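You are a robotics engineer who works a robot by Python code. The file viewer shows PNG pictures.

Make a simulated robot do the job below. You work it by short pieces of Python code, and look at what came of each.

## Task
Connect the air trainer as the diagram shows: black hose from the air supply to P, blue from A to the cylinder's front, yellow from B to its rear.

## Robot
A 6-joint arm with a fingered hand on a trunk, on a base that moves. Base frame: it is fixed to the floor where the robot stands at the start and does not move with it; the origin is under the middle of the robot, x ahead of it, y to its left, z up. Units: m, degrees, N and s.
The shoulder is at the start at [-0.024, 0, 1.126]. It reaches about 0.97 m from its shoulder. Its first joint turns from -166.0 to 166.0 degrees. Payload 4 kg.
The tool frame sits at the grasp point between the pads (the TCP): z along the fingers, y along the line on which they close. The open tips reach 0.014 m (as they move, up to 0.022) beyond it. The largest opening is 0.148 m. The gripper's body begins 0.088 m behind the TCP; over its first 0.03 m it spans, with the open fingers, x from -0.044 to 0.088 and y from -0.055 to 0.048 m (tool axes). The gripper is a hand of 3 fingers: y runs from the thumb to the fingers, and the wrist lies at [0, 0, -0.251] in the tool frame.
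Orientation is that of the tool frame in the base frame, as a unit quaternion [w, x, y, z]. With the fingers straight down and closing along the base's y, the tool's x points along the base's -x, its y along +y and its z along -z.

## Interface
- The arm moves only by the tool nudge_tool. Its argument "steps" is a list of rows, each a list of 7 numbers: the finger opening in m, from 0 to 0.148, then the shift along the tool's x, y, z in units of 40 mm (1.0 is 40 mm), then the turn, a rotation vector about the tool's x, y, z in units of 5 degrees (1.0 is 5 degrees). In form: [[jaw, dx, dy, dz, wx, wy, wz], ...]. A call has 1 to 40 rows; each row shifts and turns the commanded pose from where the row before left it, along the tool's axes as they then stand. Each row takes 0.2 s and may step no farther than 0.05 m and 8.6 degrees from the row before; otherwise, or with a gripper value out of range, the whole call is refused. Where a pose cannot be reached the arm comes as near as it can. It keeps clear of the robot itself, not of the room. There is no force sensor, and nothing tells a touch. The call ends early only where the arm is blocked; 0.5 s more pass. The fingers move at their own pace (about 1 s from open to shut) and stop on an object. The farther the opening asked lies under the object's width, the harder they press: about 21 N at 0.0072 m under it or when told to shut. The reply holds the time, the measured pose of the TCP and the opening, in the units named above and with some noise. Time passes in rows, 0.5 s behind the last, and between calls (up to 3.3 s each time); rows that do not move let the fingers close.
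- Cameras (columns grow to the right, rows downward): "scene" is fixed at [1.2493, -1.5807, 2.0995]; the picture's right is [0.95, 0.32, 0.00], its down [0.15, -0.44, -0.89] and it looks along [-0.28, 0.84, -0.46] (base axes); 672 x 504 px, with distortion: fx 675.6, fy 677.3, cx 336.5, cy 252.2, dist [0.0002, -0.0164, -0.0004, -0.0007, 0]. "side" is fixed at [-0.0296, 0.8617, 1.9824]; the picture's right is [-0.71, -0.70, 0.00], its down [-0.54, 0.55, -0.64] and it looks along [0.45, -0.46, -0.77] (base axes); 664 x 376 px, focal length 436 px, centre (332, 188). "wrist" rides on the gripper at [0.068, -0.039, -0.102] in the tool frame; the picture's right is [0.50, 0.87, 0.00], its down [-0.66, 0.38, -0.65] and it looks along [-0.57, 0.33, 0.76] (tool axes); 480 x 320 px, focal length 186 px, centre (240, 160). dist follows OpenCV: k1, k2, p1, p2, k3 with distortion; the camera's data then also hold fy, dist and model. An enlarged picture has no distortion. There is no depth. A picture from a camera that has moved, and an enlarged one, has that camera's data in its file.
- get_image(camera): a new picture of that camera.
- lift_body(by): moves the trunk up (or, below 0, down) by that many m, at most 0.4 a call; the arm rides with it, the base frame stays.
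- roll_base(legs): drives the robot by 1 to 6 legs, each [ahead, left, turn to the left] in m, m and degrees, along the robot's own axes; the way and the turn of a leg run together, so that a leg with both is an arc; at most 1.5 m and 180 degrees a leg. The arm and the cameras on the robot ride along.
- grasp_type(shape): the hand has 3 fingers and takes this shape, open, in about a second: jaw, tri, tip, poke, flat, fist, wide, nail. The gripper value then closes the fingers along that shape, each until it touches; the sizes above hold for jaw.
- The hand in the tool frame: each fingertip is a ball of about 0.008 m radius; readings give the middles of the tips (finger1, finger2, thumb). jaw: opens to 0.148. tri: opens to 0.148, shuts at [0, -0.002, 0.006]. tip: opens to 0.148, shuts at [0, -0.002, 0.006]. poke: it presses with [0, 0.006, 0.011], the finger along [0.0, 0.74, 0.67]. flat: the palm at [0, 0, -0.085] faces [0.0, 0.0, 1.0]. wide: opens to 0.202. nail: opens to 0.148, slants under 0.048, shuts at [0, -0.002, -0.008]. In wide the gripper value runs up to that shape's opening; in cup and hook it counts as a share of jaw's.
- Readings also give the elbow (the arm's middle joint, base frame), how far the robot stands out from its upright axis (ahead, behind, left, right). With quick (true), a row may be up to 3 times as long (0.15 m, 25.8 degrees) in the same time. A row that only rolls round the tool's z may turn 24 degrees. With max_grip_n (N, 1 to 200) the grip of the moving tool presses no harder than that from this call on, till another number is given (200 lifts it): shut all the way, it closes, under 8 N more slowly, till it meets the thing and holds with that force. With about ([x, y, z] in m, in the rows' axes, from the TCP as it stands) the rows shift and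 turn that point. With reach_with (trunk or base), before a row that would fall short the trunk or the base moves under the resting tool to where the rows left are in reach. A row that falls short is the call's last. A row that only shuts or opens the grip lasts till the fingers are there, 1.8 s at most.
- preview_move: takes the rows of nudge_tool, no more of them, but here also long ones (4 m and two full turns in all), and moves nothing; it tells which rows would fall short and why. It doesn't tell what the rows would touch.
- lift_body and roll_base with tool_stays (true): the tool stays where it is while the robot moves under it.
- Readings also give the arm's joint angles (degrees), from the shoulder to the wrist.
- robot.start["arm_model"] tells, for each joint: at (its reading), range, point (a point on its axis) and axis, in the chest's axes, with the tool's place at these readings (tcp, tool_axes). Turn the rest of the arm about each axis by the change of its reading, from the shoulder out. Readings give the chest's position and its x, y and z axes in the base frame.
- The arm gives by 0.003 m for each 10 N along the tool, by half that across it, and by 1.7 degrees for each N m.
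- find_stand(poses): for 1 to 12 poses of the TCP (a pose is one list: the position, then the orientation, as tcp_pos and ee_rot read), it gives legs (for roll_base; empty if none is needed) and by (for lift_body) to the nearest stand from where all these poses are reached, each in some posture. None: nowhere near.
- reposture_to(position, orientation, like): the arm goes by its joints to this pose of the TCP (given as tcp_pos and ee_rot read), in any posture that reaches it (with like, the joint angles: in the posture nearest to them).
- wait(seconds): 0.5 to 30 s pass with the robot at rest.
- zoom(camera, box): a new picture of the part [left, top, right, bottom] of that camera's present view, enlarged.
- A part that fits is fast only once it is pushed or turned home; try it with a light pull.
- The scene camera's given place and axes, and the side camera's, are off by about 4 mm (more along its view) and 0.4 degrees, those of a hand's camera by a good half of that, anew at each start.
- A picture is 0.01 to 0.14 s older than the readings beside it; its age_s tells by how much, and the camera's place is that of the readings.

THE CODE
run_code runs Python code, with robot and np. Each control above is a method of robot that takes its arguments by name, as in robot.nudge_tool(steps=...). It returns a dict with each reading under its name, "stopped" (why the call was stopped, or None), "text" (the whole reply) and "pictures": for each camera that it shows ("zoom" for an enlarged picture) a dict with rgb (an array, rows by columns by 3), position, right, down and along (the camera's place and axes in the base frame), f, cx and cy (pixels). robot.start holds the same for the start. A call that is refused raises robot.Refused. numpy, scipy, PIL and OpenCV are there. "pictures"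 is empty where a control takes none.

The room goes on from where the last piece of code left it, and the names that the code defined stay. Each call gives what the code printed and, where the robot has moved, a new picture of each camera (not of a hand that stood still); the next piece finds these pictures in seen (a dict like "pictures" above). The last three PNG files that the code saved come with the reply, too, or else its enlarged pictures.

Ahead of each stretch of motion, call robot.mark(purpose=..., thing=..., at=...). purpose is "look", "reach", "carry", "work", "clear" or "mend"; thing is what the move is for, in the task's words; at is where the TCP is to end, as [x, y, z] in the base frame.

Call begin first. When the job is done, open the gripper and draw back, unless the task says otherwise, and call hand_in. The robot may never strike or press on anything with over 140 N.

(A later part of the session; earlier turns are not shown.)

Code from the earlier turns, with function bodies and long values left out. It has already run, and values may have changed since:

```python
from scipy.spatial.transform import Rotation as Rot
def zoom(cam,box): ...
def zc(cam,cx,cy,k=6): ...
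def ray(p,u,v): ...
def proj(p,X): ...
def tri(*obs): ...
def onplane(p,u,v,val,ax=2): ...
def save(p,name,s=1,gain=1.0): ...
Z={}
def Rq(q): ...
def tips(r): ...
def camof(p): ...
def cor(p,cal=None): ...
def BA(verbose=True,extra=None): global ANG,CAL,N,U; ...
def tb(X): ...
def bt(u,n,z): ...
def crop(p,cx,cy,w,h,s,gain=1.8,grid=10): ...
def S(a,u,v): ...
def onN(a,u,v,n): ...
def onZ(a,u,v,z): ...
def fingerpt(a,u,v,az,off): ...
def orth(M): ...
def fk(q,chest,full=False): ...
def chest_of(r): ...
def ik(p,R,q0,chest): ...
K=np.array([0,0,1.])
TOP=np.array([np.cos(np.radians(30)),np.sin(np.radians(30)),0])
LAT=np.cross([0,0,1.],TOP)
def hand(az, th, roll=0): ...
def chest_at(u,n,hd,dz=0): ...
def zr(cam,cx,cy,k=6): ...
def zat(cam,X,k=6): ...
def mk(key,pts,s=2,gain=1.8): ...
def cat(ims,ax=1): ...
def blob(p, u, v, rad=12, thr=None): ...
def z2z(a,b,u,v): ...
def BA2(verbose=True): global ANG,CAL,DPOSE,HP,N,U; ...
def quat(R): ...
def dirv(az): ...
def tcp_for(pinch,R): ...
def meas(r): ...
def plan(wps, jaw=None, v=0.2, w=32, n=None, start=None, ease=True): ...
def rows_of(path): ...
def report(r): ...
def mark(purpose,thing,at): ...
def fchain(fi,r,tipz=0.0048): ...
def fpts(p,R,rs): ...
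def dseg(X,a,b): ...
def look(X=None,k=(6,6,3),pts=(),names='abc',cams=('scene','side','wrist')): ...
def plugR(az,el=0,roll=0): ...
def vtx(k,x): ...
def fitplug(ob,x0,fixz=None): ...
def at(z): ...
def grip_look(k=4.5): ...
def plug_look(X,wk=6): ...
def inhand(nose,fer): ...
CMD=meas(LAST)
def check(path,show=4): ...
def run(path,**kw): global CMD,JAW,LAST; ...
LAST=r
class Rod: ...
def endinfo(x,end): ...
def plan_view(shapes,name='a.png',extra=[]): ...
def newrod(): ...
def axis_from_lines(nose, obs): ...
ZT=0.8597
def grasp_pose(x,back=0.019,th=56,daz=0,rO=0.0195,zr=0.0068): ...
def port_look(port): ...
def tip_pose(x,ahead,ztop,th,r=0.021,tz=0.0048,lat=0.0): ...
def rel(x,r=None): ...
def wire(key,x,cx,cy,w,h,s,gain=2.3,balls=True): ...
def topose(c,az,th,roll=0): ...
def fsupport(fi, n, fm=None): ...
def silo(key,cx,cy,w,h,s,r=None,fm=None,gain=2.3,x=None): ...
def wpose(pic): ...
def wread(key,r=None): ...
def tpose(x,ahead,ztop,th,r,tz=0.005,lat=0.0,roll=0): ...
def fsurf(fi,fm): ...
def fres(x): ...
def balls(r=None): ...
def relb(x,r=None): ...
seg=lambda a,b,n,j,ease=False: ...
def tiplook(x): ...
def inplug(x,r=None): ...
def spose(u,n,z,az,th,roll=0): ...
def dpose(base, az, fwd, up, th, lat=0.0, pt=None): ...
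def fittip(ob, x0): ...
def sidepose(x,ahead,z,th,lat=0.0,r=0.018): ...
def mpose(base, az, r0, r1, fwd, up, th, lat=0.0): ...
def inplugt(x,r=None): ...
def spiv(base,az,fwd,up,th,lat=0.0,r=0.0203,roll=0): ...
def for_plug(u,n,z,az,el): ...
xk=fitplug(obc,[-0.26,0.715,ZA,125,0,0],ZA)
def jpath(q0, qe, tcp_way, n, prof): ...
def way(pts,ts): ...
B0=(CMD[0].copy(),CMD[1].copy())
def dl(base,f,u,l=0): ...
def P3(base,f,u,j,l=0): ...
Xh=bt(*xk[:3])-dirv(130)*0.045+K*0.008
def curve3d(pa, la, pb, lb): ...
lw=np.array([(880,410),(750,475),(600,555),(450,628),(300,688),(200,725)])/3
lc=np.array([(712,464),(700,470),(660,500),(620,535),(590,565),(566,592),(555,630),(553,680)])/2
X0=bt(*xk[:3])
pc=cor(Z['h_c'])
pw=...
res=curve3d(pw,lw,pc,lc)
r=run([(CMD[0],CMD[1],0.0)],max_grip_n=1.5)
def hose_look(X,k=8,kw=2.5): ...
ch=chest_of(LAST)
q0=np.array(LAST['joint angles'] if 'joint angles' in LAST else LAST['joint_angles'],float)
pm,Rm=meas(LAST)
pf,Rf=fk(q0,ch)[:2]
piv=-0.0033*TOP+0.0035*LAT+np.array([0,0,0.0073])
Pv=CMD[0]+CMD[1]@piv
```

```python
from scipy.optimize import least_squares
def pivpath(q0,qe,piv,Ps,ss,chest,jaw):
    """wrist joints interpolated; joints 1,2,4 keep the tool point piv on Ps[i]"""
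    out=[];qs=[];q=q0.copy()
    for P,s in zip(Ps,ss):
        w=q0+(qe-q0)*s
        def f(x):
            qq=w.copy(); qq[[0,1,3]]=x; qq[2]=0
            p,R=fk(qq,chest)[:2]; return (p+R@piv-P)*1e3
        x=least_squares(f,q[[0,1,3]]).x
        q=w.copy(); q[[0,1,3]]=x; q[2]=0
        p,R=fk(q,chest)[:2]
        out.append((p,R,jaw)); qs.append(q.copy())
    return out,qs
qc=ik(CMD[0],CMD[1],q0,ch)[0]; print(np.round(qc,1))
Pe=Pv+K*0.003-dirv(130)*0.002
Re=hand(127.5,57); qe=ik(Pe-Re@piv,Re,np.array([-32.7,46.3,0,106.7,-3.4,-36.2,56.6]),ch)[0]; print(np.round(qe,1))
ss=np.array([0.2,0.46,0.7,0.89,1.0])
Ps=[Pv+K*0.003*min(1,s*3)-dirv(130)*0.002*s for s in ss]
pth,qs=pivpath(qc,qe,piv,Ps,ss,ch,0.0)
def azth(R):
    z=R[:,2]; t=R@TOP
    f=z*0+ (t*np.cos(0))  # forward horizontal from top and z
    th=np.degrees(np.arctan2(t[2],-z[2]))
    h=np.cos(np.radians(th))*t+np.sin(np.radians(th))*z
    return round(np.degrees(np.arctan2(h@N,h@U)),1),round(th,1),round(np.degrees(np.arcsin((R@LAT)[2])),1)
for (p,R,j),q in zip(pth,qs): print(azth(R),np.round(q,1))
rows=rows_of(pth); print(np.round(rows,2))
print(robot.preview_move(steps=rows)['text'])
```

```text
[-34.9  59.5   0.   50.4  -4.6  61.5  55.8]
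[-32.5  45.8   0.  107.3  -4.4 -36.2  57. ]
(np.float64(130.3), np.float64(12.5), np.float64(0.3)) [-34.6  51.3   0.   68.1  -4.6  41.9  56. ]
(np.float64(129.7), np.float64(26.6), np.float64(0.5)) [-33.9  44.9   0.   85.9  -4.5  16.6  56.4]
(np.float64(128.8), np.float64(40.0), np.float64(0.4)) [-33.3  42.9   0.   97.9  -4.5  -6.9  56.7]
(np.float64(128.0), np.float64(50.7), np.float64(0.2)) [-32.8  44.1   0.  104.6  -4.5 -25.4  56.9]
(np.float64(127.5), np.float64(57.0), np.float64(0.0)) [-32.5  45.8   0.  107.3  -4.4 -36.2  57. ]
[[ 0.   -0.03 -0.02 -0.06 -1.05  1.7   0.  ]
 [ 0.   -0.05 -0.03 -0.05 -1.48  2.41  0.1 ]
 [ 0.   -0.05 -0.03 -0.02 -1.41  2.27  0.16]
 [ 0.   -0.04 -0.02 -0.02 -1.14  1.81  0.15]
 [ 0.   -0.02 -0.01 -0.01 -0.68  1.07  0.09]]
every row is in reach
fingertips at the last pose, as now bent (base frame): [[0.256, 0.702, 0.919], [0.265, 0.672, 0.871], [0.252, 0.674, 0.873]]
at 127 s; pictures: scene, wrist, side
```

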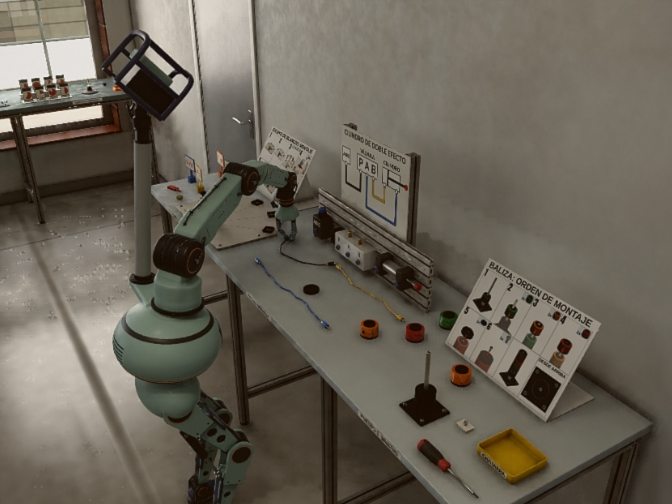

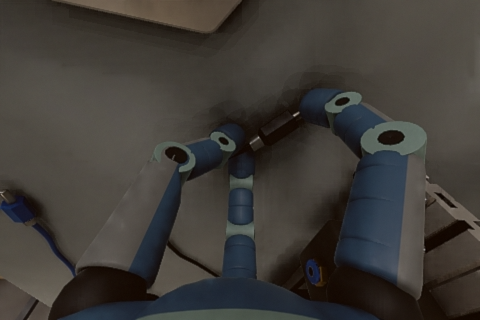

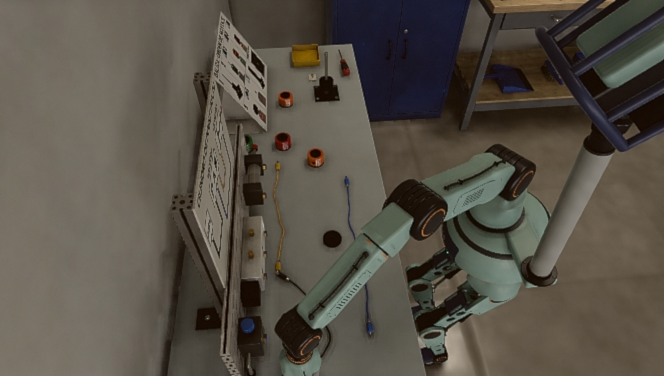

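```python
ss=np.array([0.17,0.37,0.57,0.76,0.91,1.0])
lift=np.array([3.0,4.5,4.5,4.2,3.6,3.0])*1e-3
Ps=[Pv+K*l-dirv(130)*0.002*s for s,l in zip(ss,lift)]
pth,qs=pivpath(qc,qe,piv,Ps,ss,ch,0.0)
print([round(q[5],1) for q in qs])
mark('reach','black hose plug',pth[-1][0])
r=run(pth,quick=True)
print(rel(xk,r))
hose_look(Xh,12)
```

```text
[np.float64(44.9), np.float64(25.3), np.float64(5.8), np.float64(-12.7), np.float64(-27.4), np.float64(-36.2)]
t 128.9 stopped None tcp [-231.9278  676.479   879.9   ] err mm [ 0.2801 -4.1117  1.402 ] err deg [-0.34  0.35 -0.08]
 grip 0.0134 tips(top,lat,z) [[49.5, -0.5, 6.8], [-3.9, 12.1, 6.8], [-1.3, -2.4, 7.5]] q [-32.7, 45.4, 0.0, 108.1, -4.4, -36.6, 57.5]
tips rel hex front/table [[-17.9, -0.6, 58.0], [-47.6, -11.3, 13.1], [-44.8, 3.1, 15.1]]
None
at 129 s; pictures: scene, wrist, side, a.png, b.png
```

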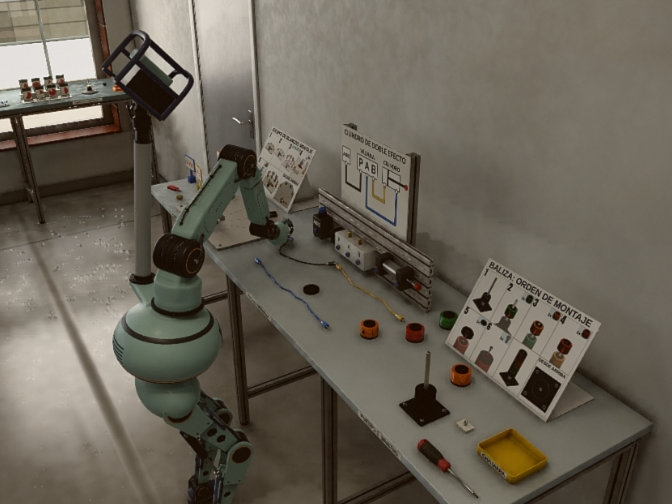

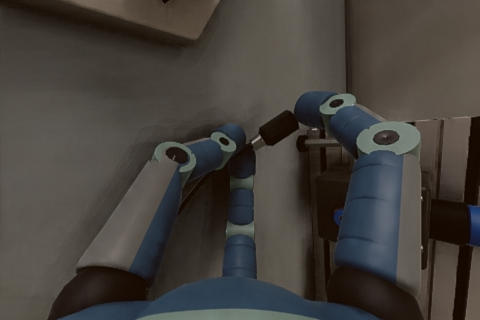

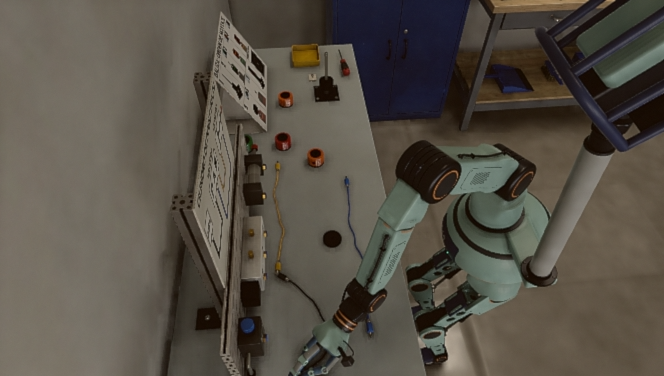

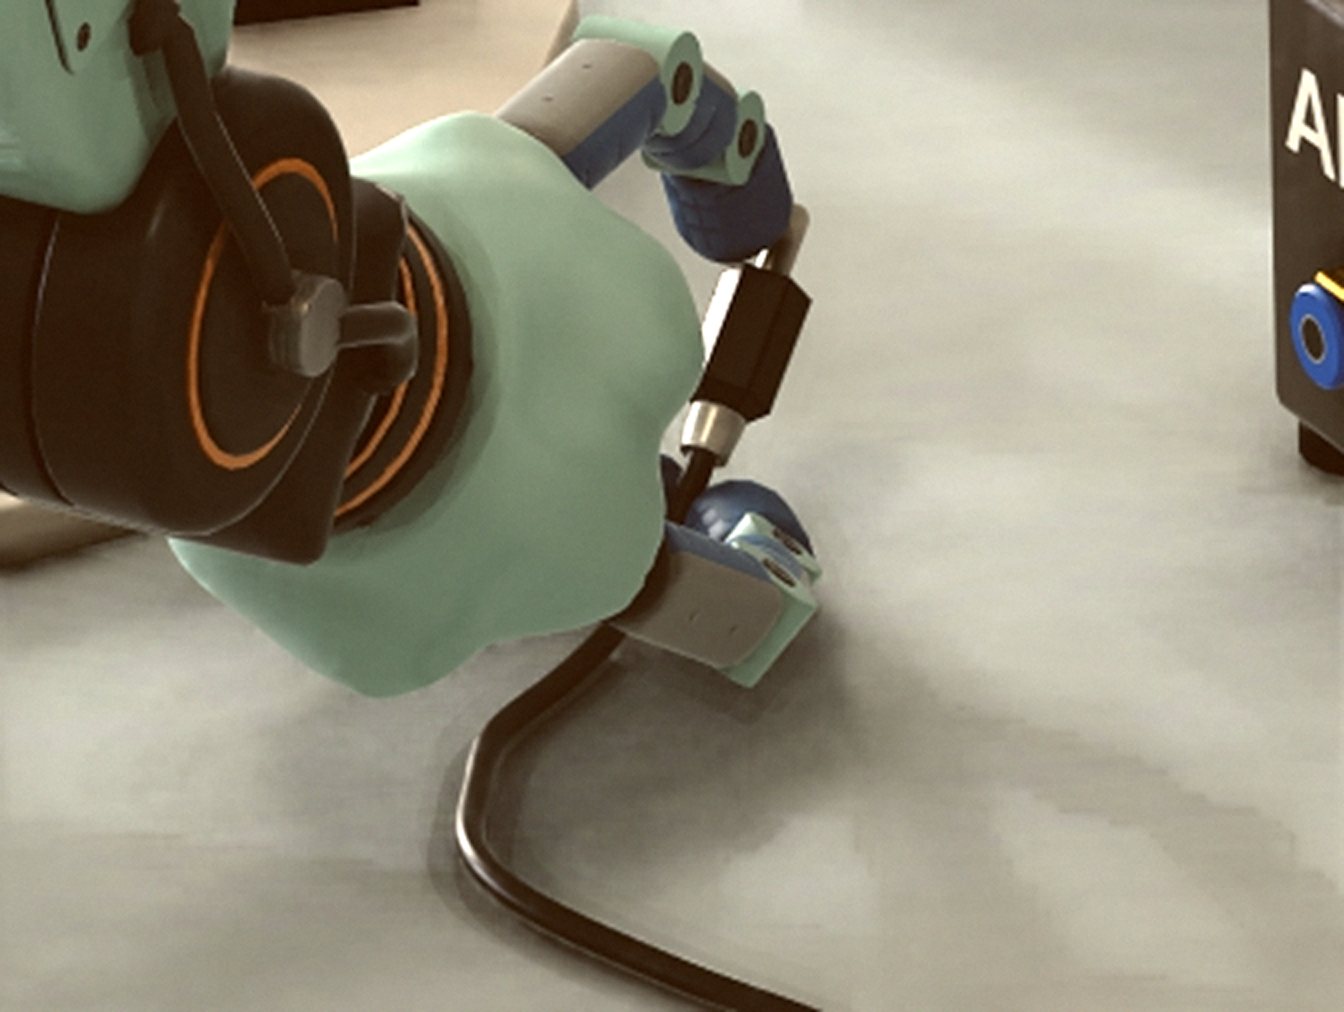

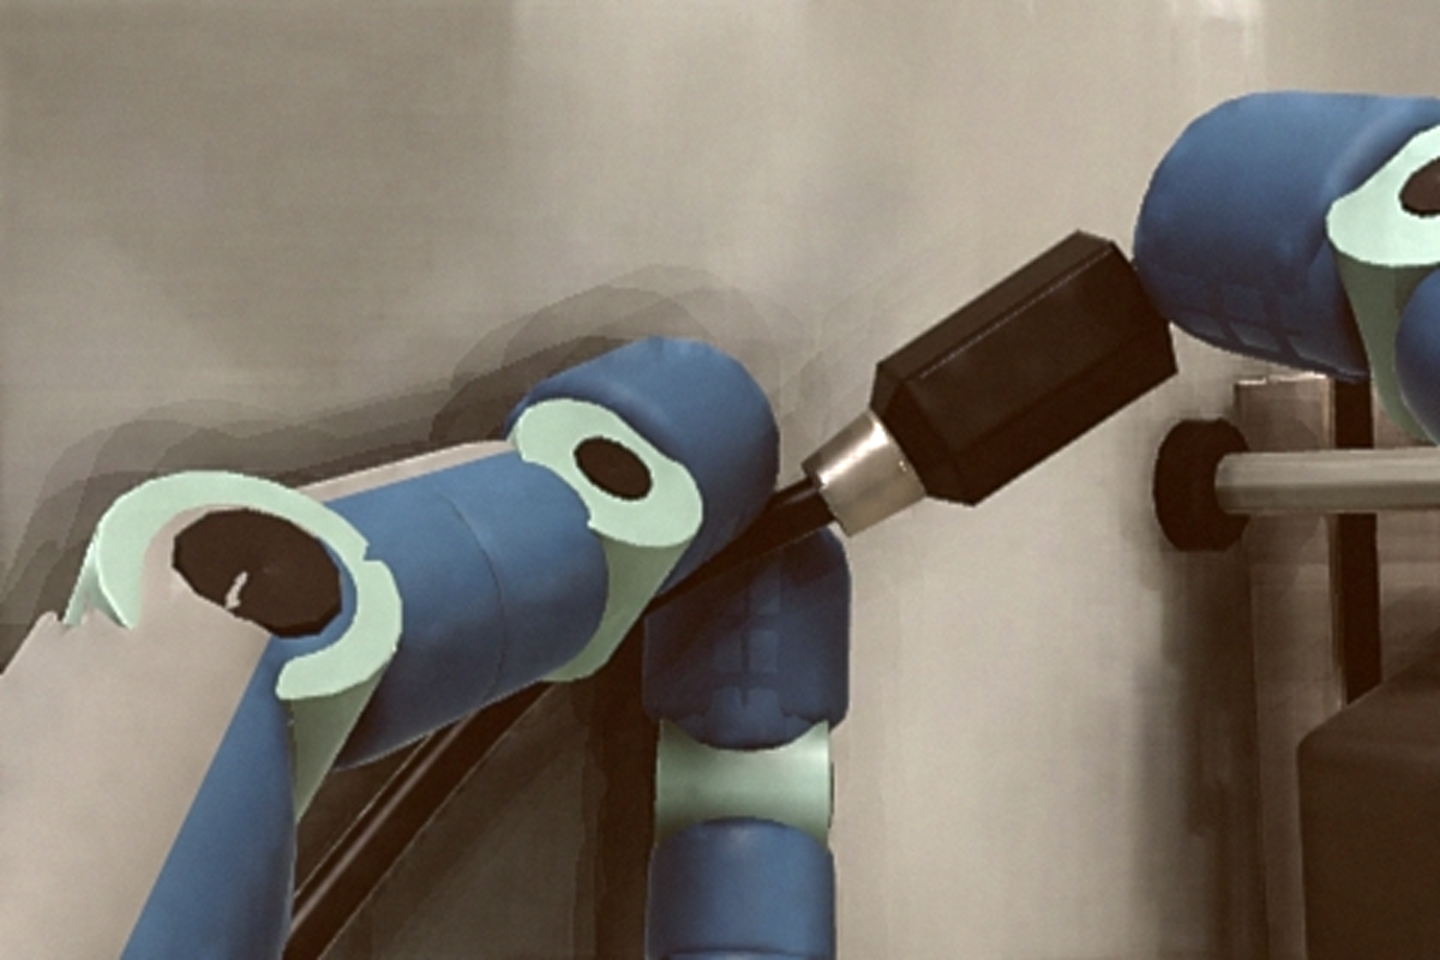

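```python
pm,Rm=meas(LAST)
Xp=pm+Rm@(0.028*TOP+np.array([0,0,0.008]))
Z['p_c']=zat('scene',Xp,22); Z['p_w']=zat('wrist',Xp,5); Z['p_s']=zat('side',Xp,8)
save(Z['p_c'],'a.png',2,2.2); save(Z['p_w'],'b.png',3,2.4); save(Z['p_s'],'c.png',2,2.0)
r2=robot.get_image(camera='wrist'); print(r2['text'])
```

```text
taken
at 129 s; pictures: a.png, b.png, c.png
```

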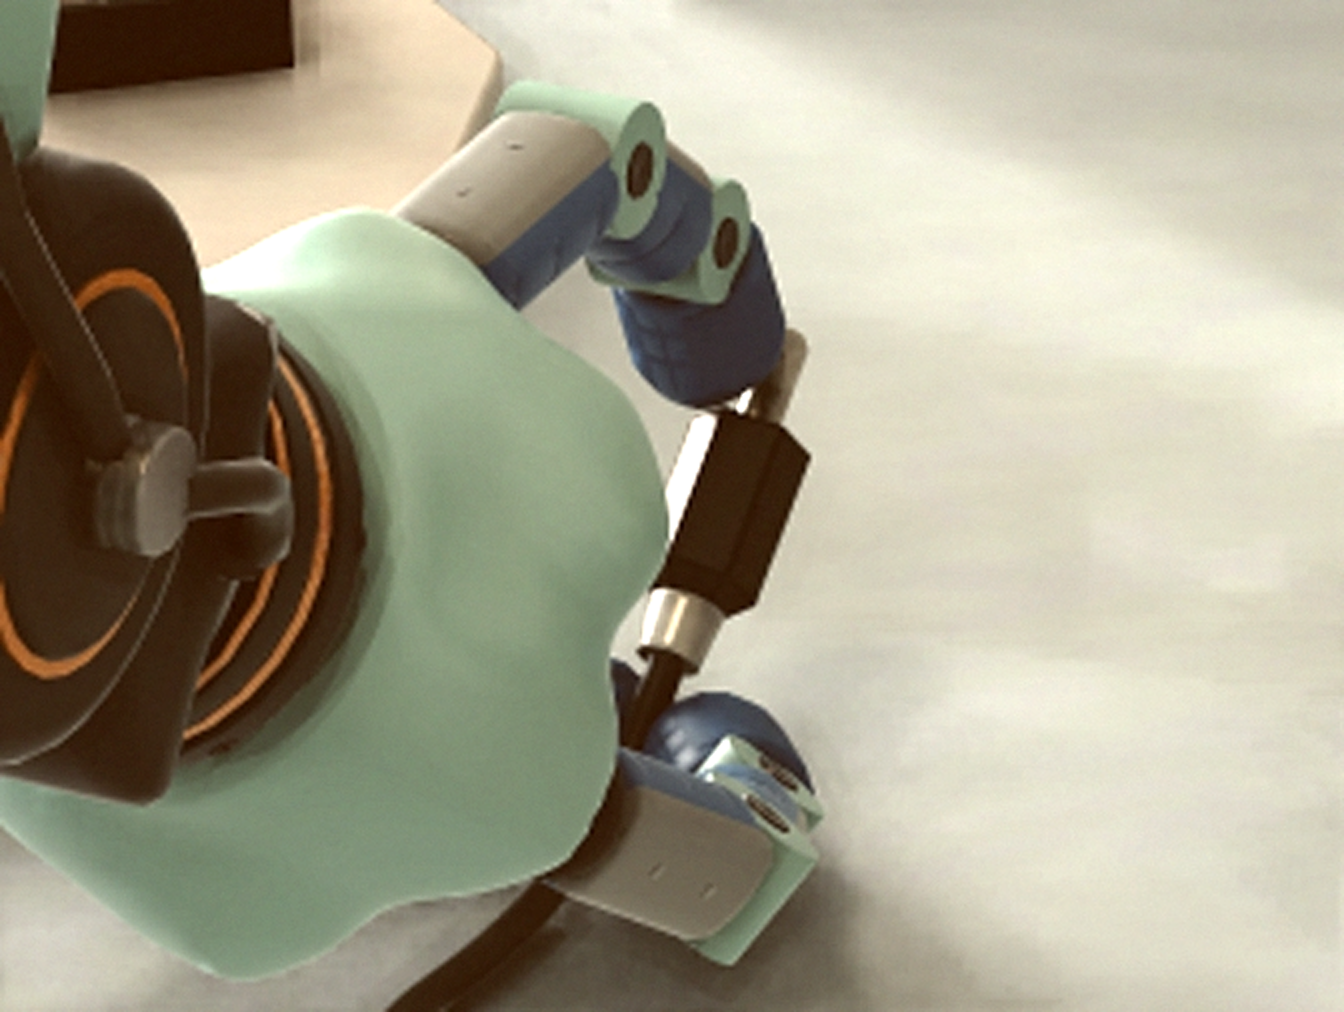

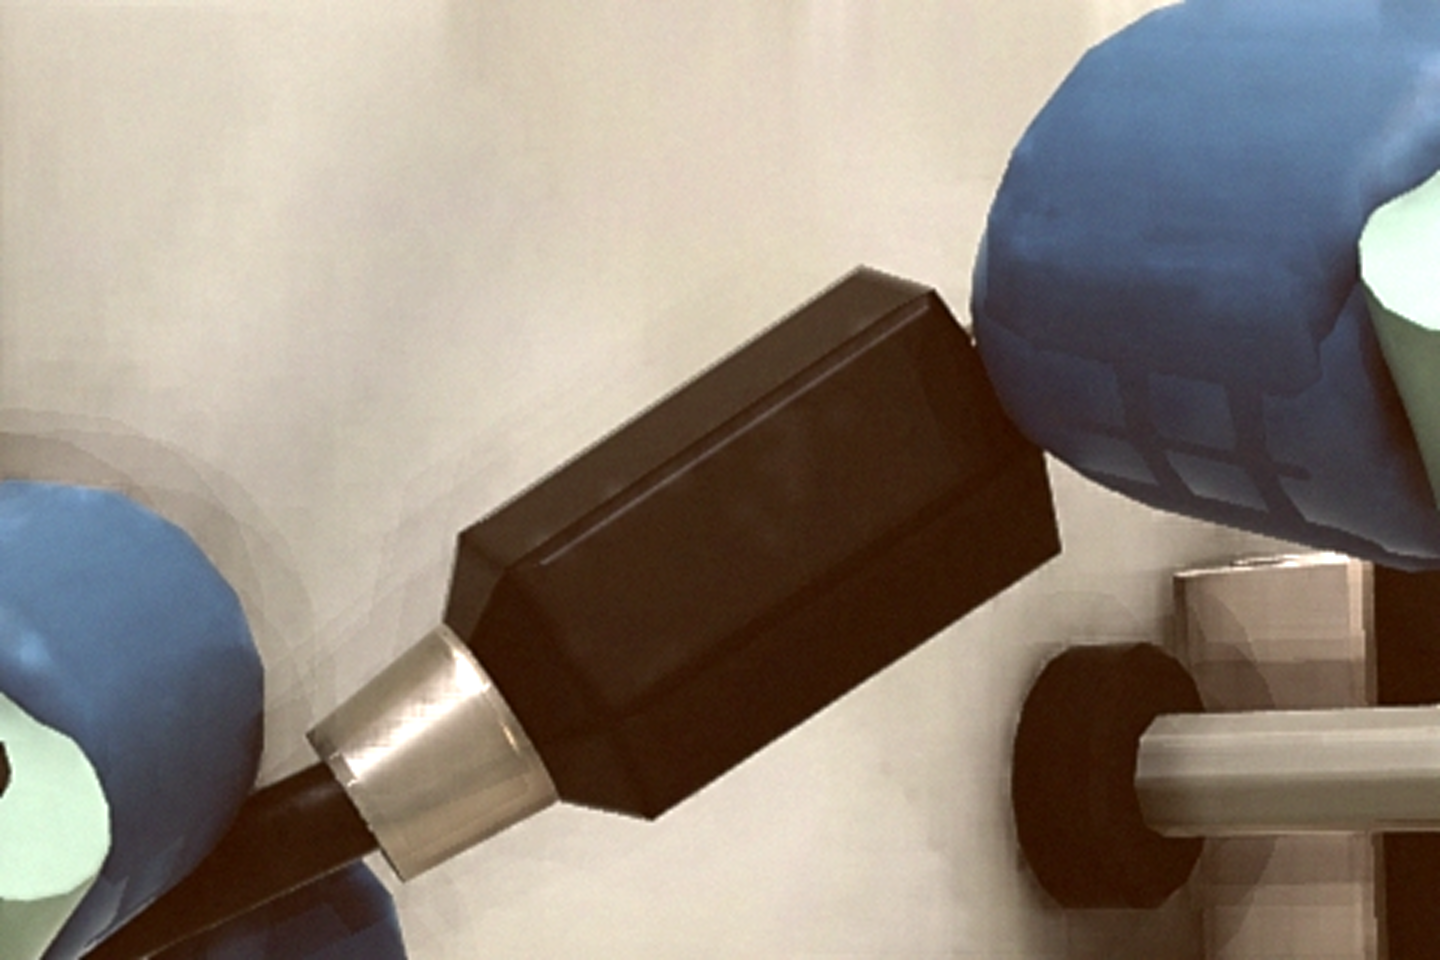

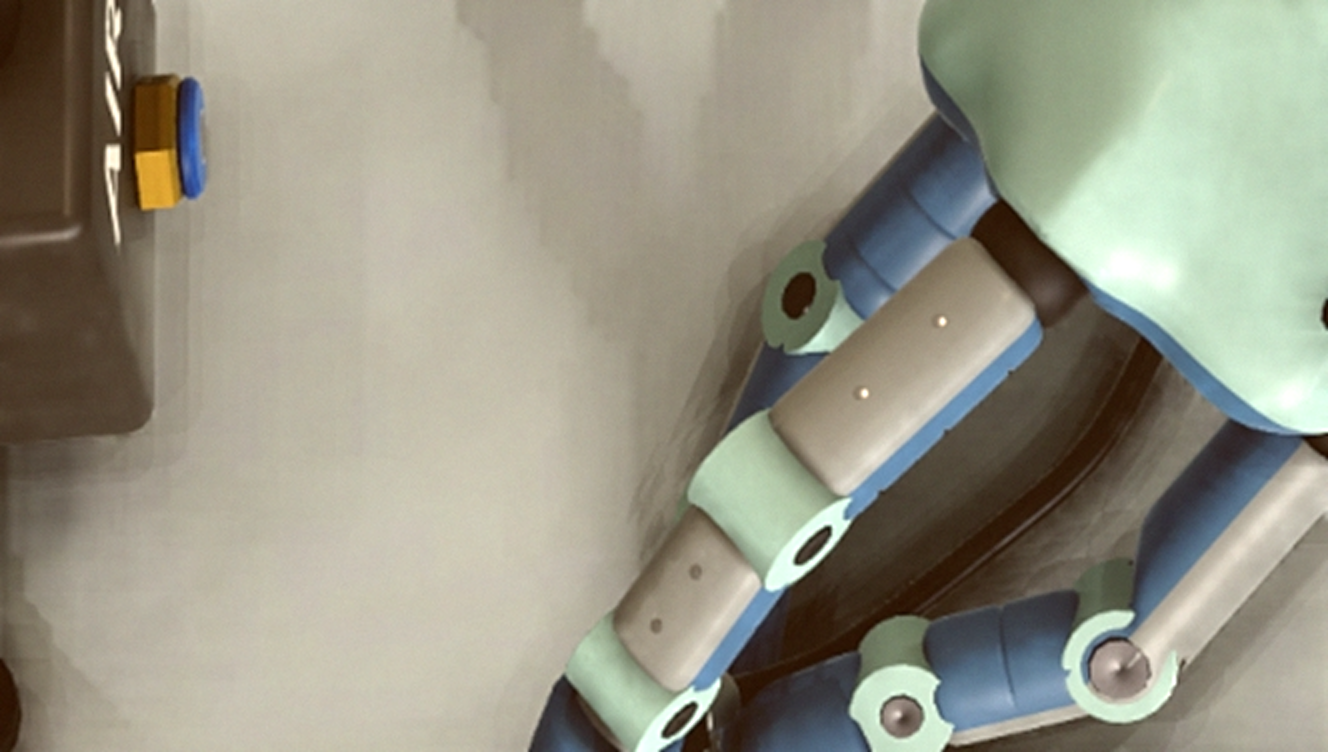

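```python
mark('reach','black hose plug',CMD[0])
r=run([(CMD[0],CMD[1],0.006)])
print(rel(xk,r))
hose_look(Xh,12)
```

```text
t 129.4 stopped None tcp [-232.0686  676.4918  879.7   ] err mm [ 0.1393 -4.0989  1.202 ] err deg [-0.3   0.43  0.05]
 grip 0.0134 tips(top,lat,z) [[49.5, -0.5, 6.8], [-3.9, 12.1, 6.8], [-1.3, -2.4, 7.5]] q [-32.7, 45.5, 0.0, 108.0, -4.4, -36.5, 57.5]
tips rel hex front/table [[-17.8, -0.4, 57.8], [-47.4, -11.1, 12.9], [-44.7, 3.2, 14.9]]
None
at 129 s; pictures: scene, wrist, side, a.png, b.png
```

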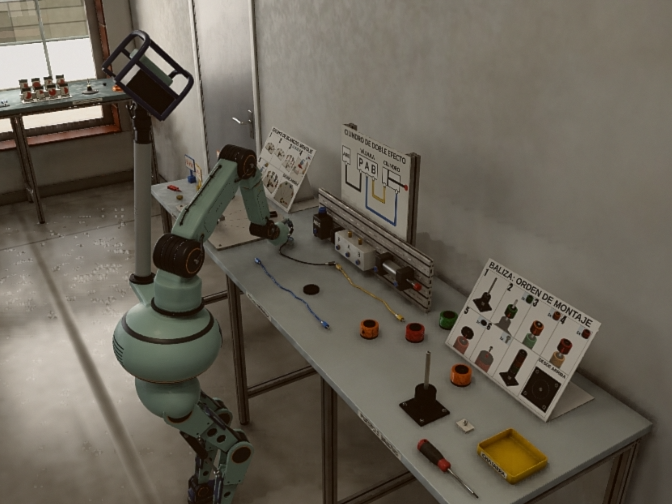

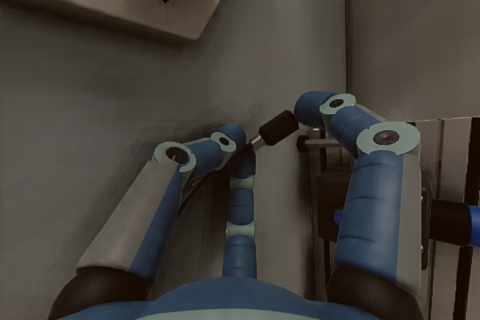

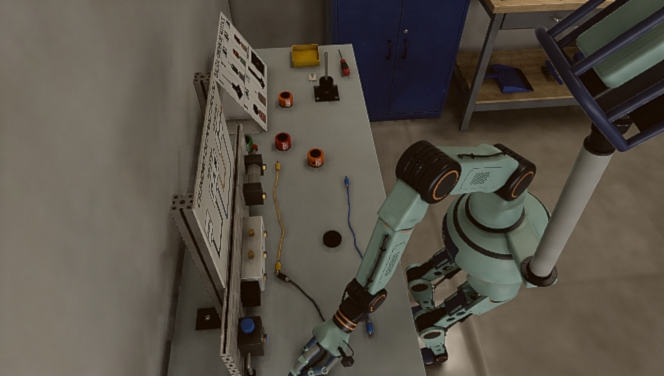

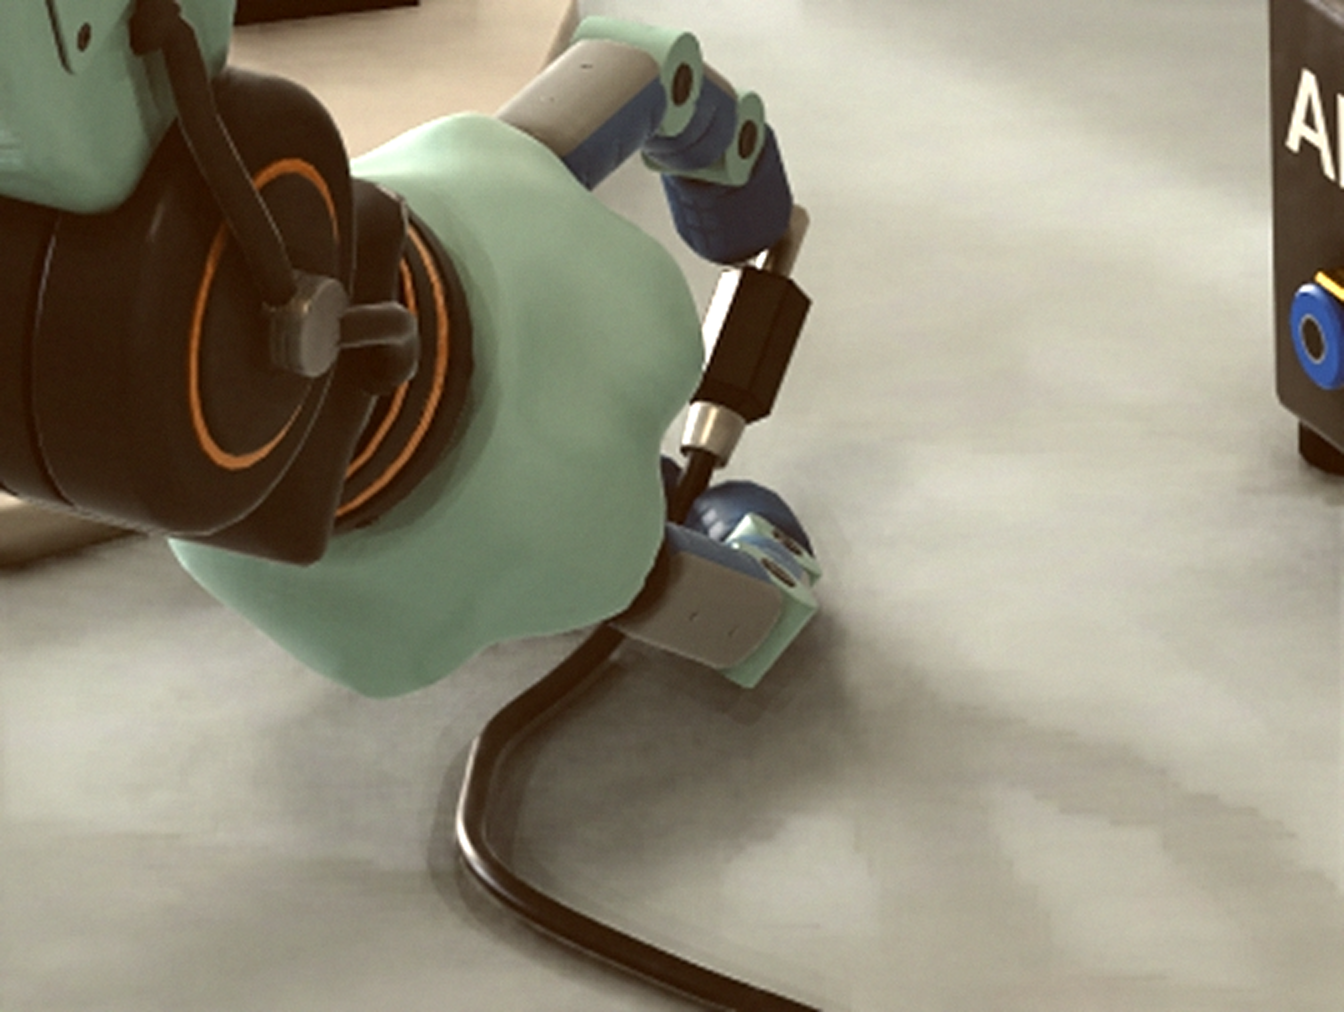

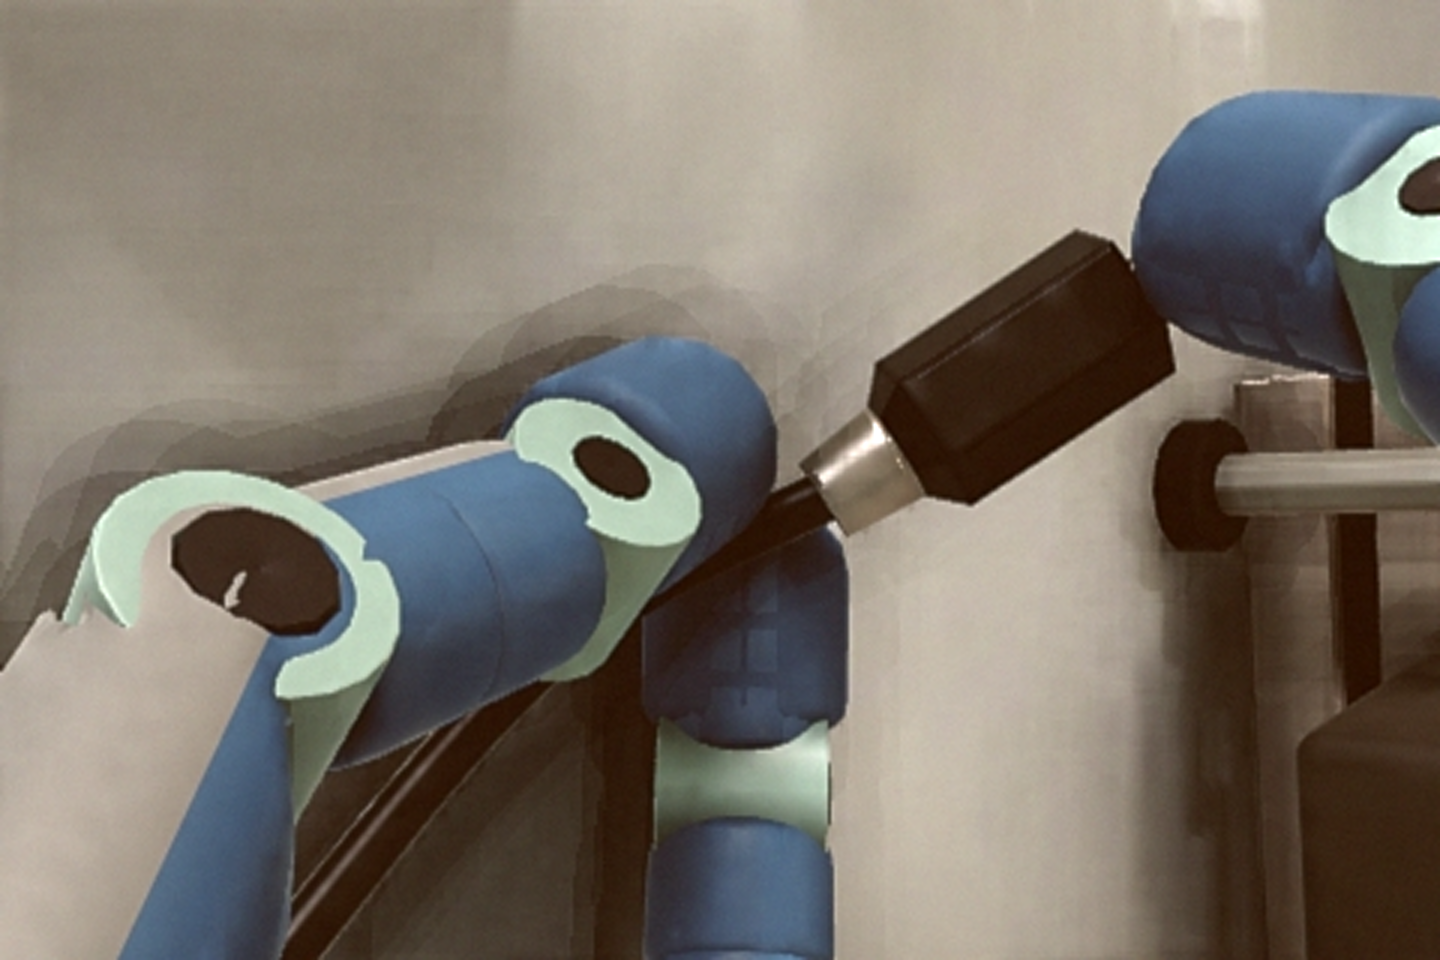

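```python
r=robot.wait(seconds=1.0); LAST=r
print(r['text'])
pm,Rm=meas(r)
Xp=pm+Rm@(0.02*TOP+np.array([0,0,0.004]))
Z['p_c']=zat('scene',Xp,22); Z['p_w']=zat('wrist',Xp,3.5)
save(Z['p_c'],'a.png',2,2.2); save(Z['p_w'],'b.png',3,2.4)
```

```text
t: 130.4
tcp_pos: [0.2547, 0.6684, 0.8796]
ee_rot: [-0.234, 0.456, 0.752, 0.415]
grip_width: 0.0134
shape: jaw
fingertips: [[0.0431, 0.0243, 0.0068], [-0.0094, 0.0085, 0.0068], [0.0001, -0.0027, 0.0075]]
joint angles: [-32.7, 45.5, 0.0, 108.0, -4.4, -36.5, 57.5]
elbow: [0.2456, 0.301, 1.3261]
trunk travel left (down, up): [-0.275, 0.041]
robot x, y, heading: [0.21, 0.0068, 49.7]
stands out: [0.573, 0.278, 0.423, 0.26]
chest position: [0.1704, -0.0336, 1.1294]
chest axes: [[0.642, 0.7553, -0.1318], [-0.7619, 0.6476, 0.0], [0.0853, 0.1004, 0.9913]]
at 130 s; pictures: scene, wrist, side, a.png, b.png
```

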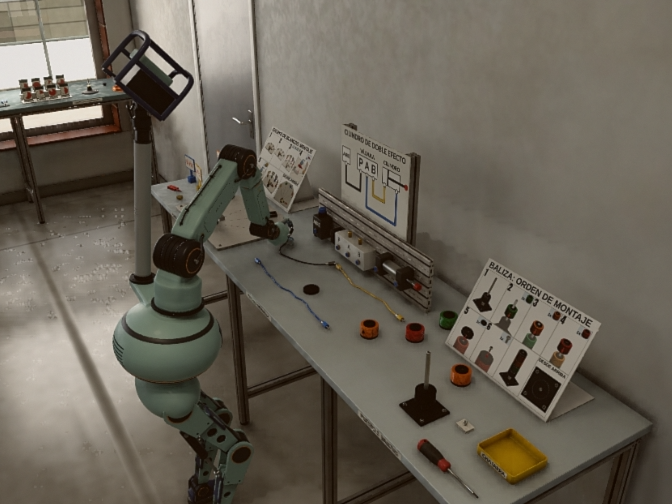

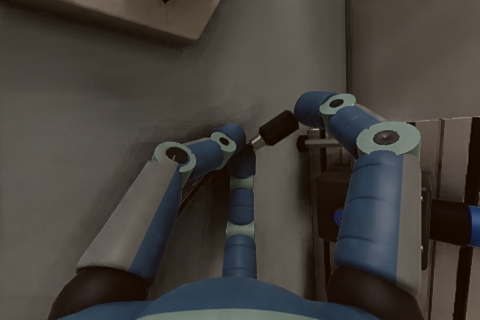

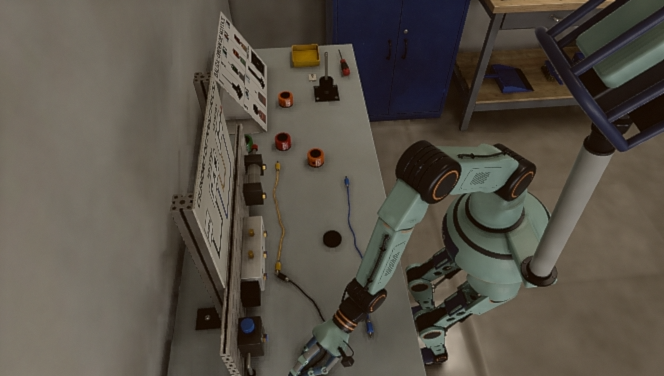

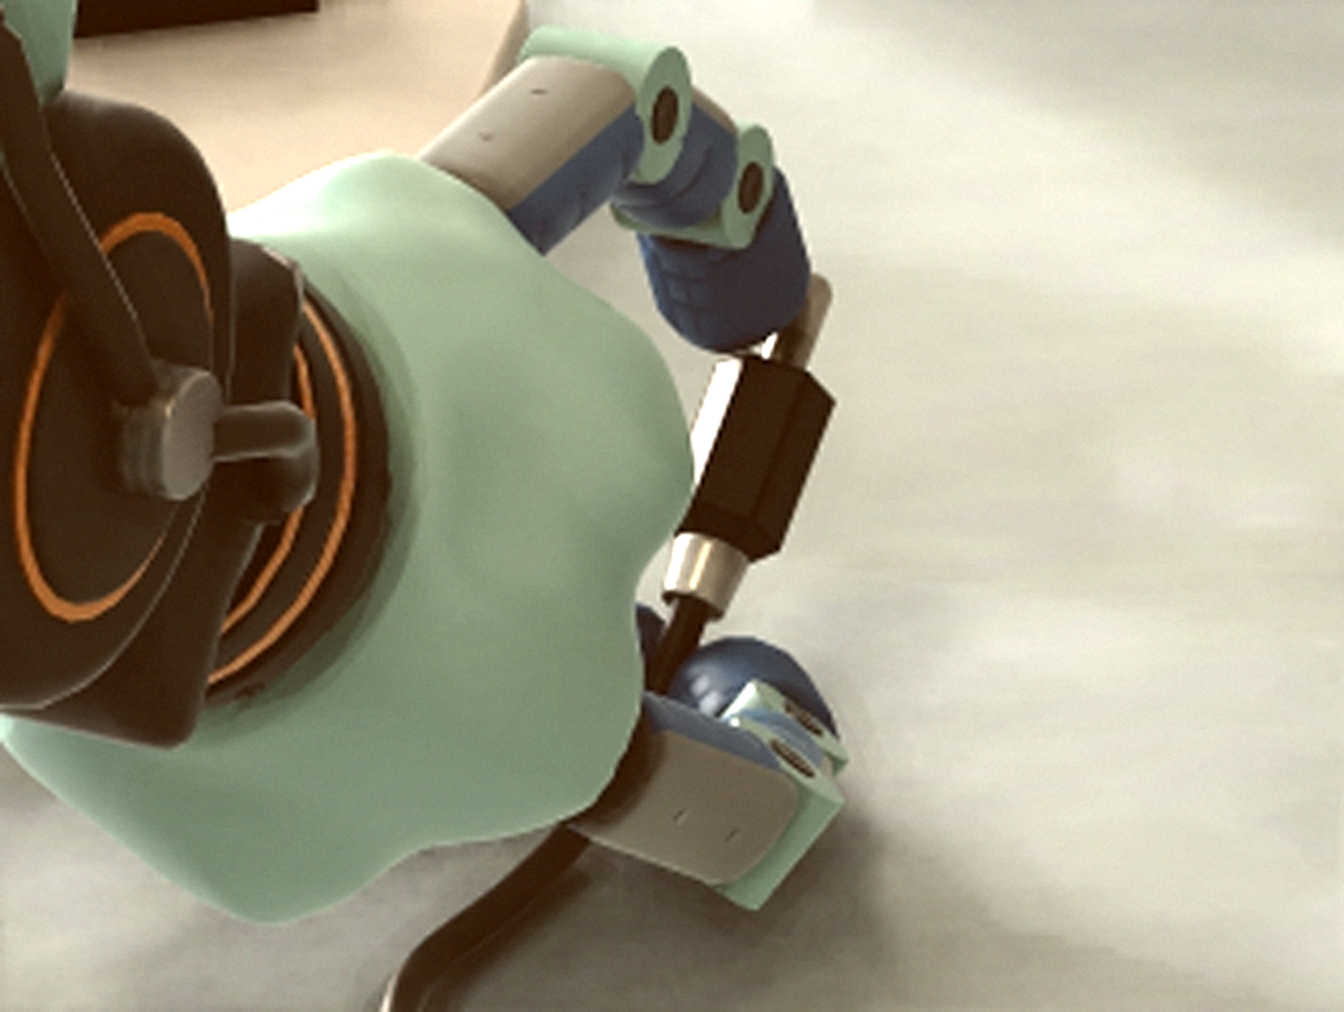

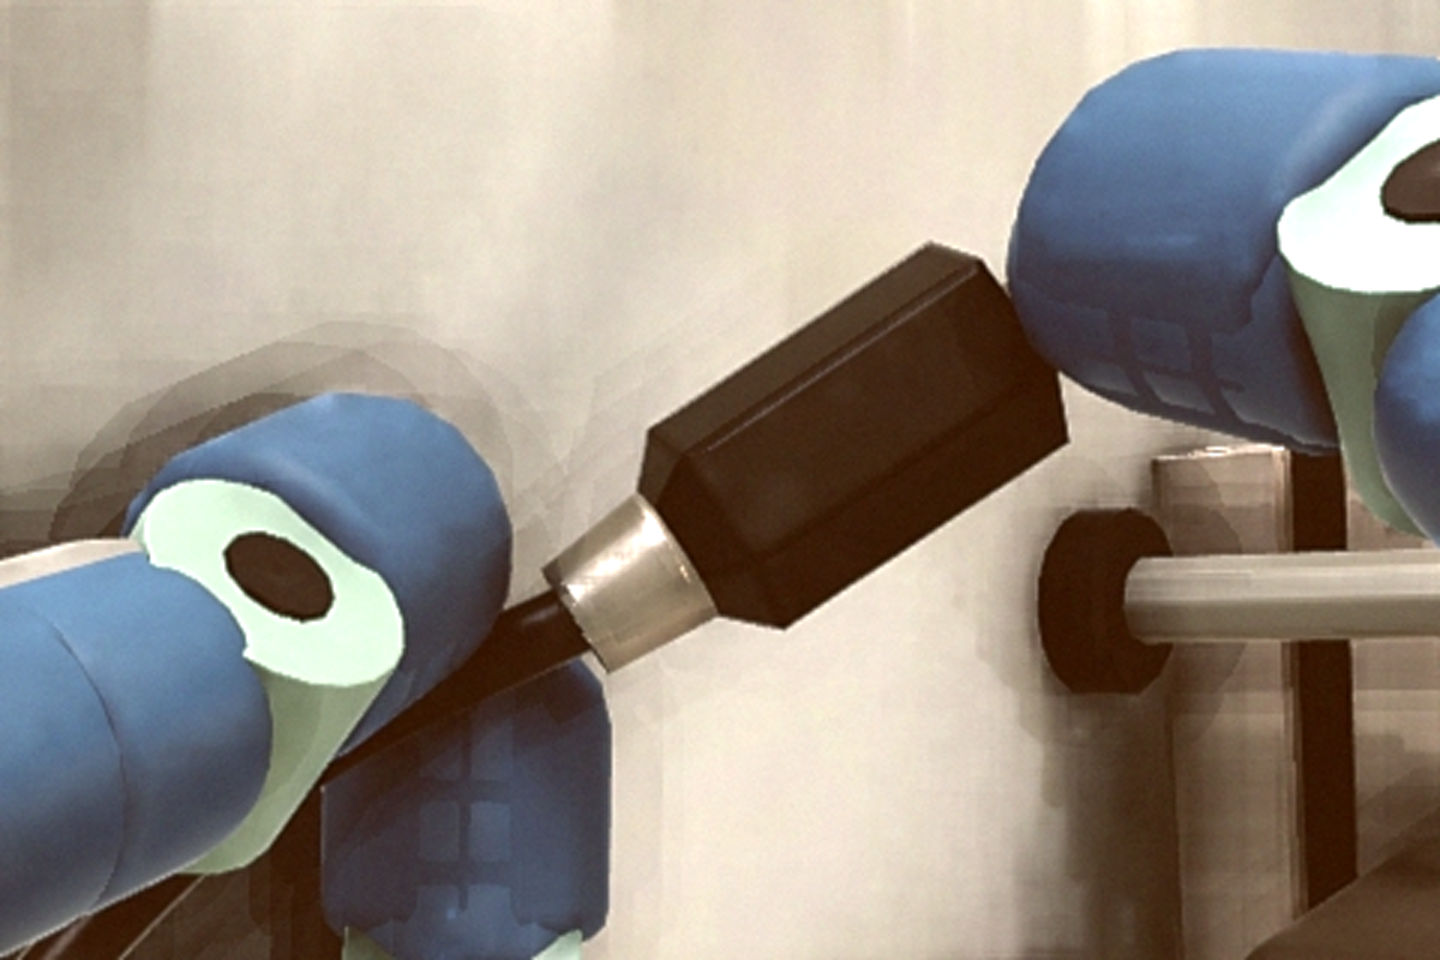

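```python
def camT(pic,r=None):
    """wrist picture expressed in tool frame (top,lat,z) using nominal/calibrated mount"""
    p,R=wpose(pic)
    return p,R
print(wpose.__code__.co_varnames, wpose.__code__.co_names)
pw=cor(Z['p_w']); pc=cor(Z['p_c'])
pT,RT=wpose(Z['p_w'])
print((pT-pm)*1e3)
M=np.array([TOP,LAT,[0,0,1.0]]).T
def plugframe(x):
    a=np.array([np.cos(np.radians(x[3]))*np.cos(np.radians(x[4])),np.sin(np.radians(x[4])),np.sin(np.radians(x[3]))*np.cos(np.radians(x[4]))])
    s=np.cross([0,0,-1.0],a); s/=np.linalg.norm(s); t=np.cross(a,s)
    return a,s,t
def pv(x,ang,xx,rad=8.1):
    a,s,t=plugframe(x); g=np.radians(ang+x[5])
    return (x[:3]+a*xx+rad*(np.cos(g)*t+np.sin(g)*s))*1e-3
def pj(pic,p,R,Xt): return np.array(proj(pic,p+R@(M@Xt)))
x0=np.array([42,0,14,20,0,0.])
for ang in range(0,360,60):
    print(ang, np.round(pj(pw,pT,RT,pv(x0,ang,0))*3), np.round(pj(pw,pT,RT,pv(x0,ang,-22))*3), np.round(pj(pc,pm,Rm,pv(x0,ang,0))*2), np.round(pj(pc,pm,Rm,pv(x0,ang,-22))*2))
print(np.round(pj(pw,pT,RT,pv(x0,0,-33,0))*3),np.round(pj(pc,pm,Rm,pv(x0,0,-33,0))*2),np.round(pj(pc,pm,Rm,pv(x0,0,15,0))*2))
```

```text
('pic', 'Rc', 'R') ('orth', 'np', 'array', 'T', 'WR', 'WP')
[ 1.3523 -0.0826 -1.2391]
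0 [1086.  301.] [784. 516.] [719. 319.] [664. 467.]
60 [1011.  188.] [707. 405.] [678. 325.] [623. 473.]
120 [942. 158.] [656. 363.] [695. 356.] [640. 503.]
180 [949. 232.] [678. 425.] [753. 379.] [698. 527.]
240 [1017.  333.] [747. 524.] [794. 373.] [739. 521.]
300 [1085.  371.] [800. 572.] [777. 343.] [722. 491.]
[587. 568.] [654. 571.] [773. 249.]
at 130 s; pictures: none, as the robot has not moved
```

```python
obw=[(120,0,930,241),(60,0,979,257),(300,0,1068,440),(120,-22,649,430),(60,-22,690,456),(300,-22,783,629),(0,-22,765,562)]
obc=[(60,0,717,362),(300,0,806,372),(240,0,835,402),(300,-22,752,530),(240,-22,781,549)]
def f(y):
    x=y[:6]; e=[]
    for a,xx,u,v in obw: e+=list(pj(pw,pT,RT,pv(x,a,xx))*3-(u,v))
    e+=list(pj(pw,pT,RT,pv(x,0,-33,0))*3-(576,621))
    for a,xx,u,v in obc: e+=list(pj(pc,pm,Rm,pv(x,a,xx))*2-(u,v)+y[6:8])
    e+=list(y[6:8]*0.3)
    return np.array(e)
o=least_squares(f,np.r_[x0,0,0]); x=o.x[:6]
print(np.round(o.x,1), np.round(np.sqrt(np.mean(o.fun**2)),2))
a,s,t=plugframe(x)
T3=np.array(LAST['fingertips'])@M*1e3
for tp in T3:
    d=tp-x[:3]; print(np.round([d@a,d@s,d@t],1))
print('ferrule end',np.round(x[:3]-33*a,1))
```

```text
[39.3  5.4 15.4 18.8  1.   9.6  1.8  4.7] 2.52
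[ 6.7  6.1 11.4]
[-43.6  -7.4  -5.7]
[-41.1   7.1  -5.6]
ferrule end [8.1 4.9 4.8]
at 130 s; pictures: none, as the robot has not moved
```

```python
ch=chest_of(LAST)
q0=np.array([-32.5,45.8,0,107.3,-4.4,-36.2,57.])
qc=ik(CMD[0],CMD[1],q0,ch)[0]
pe,Re=dl(B0,6.0,-16.4)
qe=ik(pe,Re,np.array([-34.9,59.5,0,50.4,-4.6,61.5,55.8]),ch)[0]
Pa=CMD[0]+CMD[1]@piv; Pb=pe+Re@piv
ss=np.array([0.13,0.28,0.43,0.58,0.73,0.86,0.95,1.0])
ex=np.array([1,1.5,2,2,2,2,1.2,0])*1e-3
Ps=[Pa+(Pb-Pa)*s+K*e for s,e in zip(ss,ex)]
pth,qs=pivpath(qc,qe,piv,Ps,ss,ch,0.006)
print([round(q[5],1) for q in qs]); print(np.round(np.linalg.norm(np.array(rows_of(pth))[:,4:],axis=1)*5,1))
mark('mend','black hose plug',pth[-1][0])
r=run(pth)
print(rel(xk,r))
hose_look(Xh,12)
```

```text
[np.float64(-23.5), np.float64(-8.8), np.float64(5.8), np.float64(20.5), np.float64(35.1), np.float64(47.8), np.float64(56.6), np.float64(61.5)]
[7.4 8.5 8.4 8.3 8.2 6.8 4.5 2.4]
t 132.5 stopped None tcp [-238.226   684.5078  876.8   ] err mm [-0.2806 -3.1799 -0.0915] err deg [-0.02  0.22  0.36]
 grip 0.014 tips(top,lat,z) [[49.5, -0.5, 6.8], [-3.9, 12.1, 6.8], [-1.3, -2.4, 7.5]] q [-35.1, 59.1, 0.0, 51.4, -4.3, 60.9, 55.6]
tips rel hex front/table [[9.4, 1.3, 12.6], [-43.8, -11.5, 10.1], [-41.3, 2.9, 9.6]]
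None
at 133 s; pictures: scene, wrist, side, a.png, b.png
```

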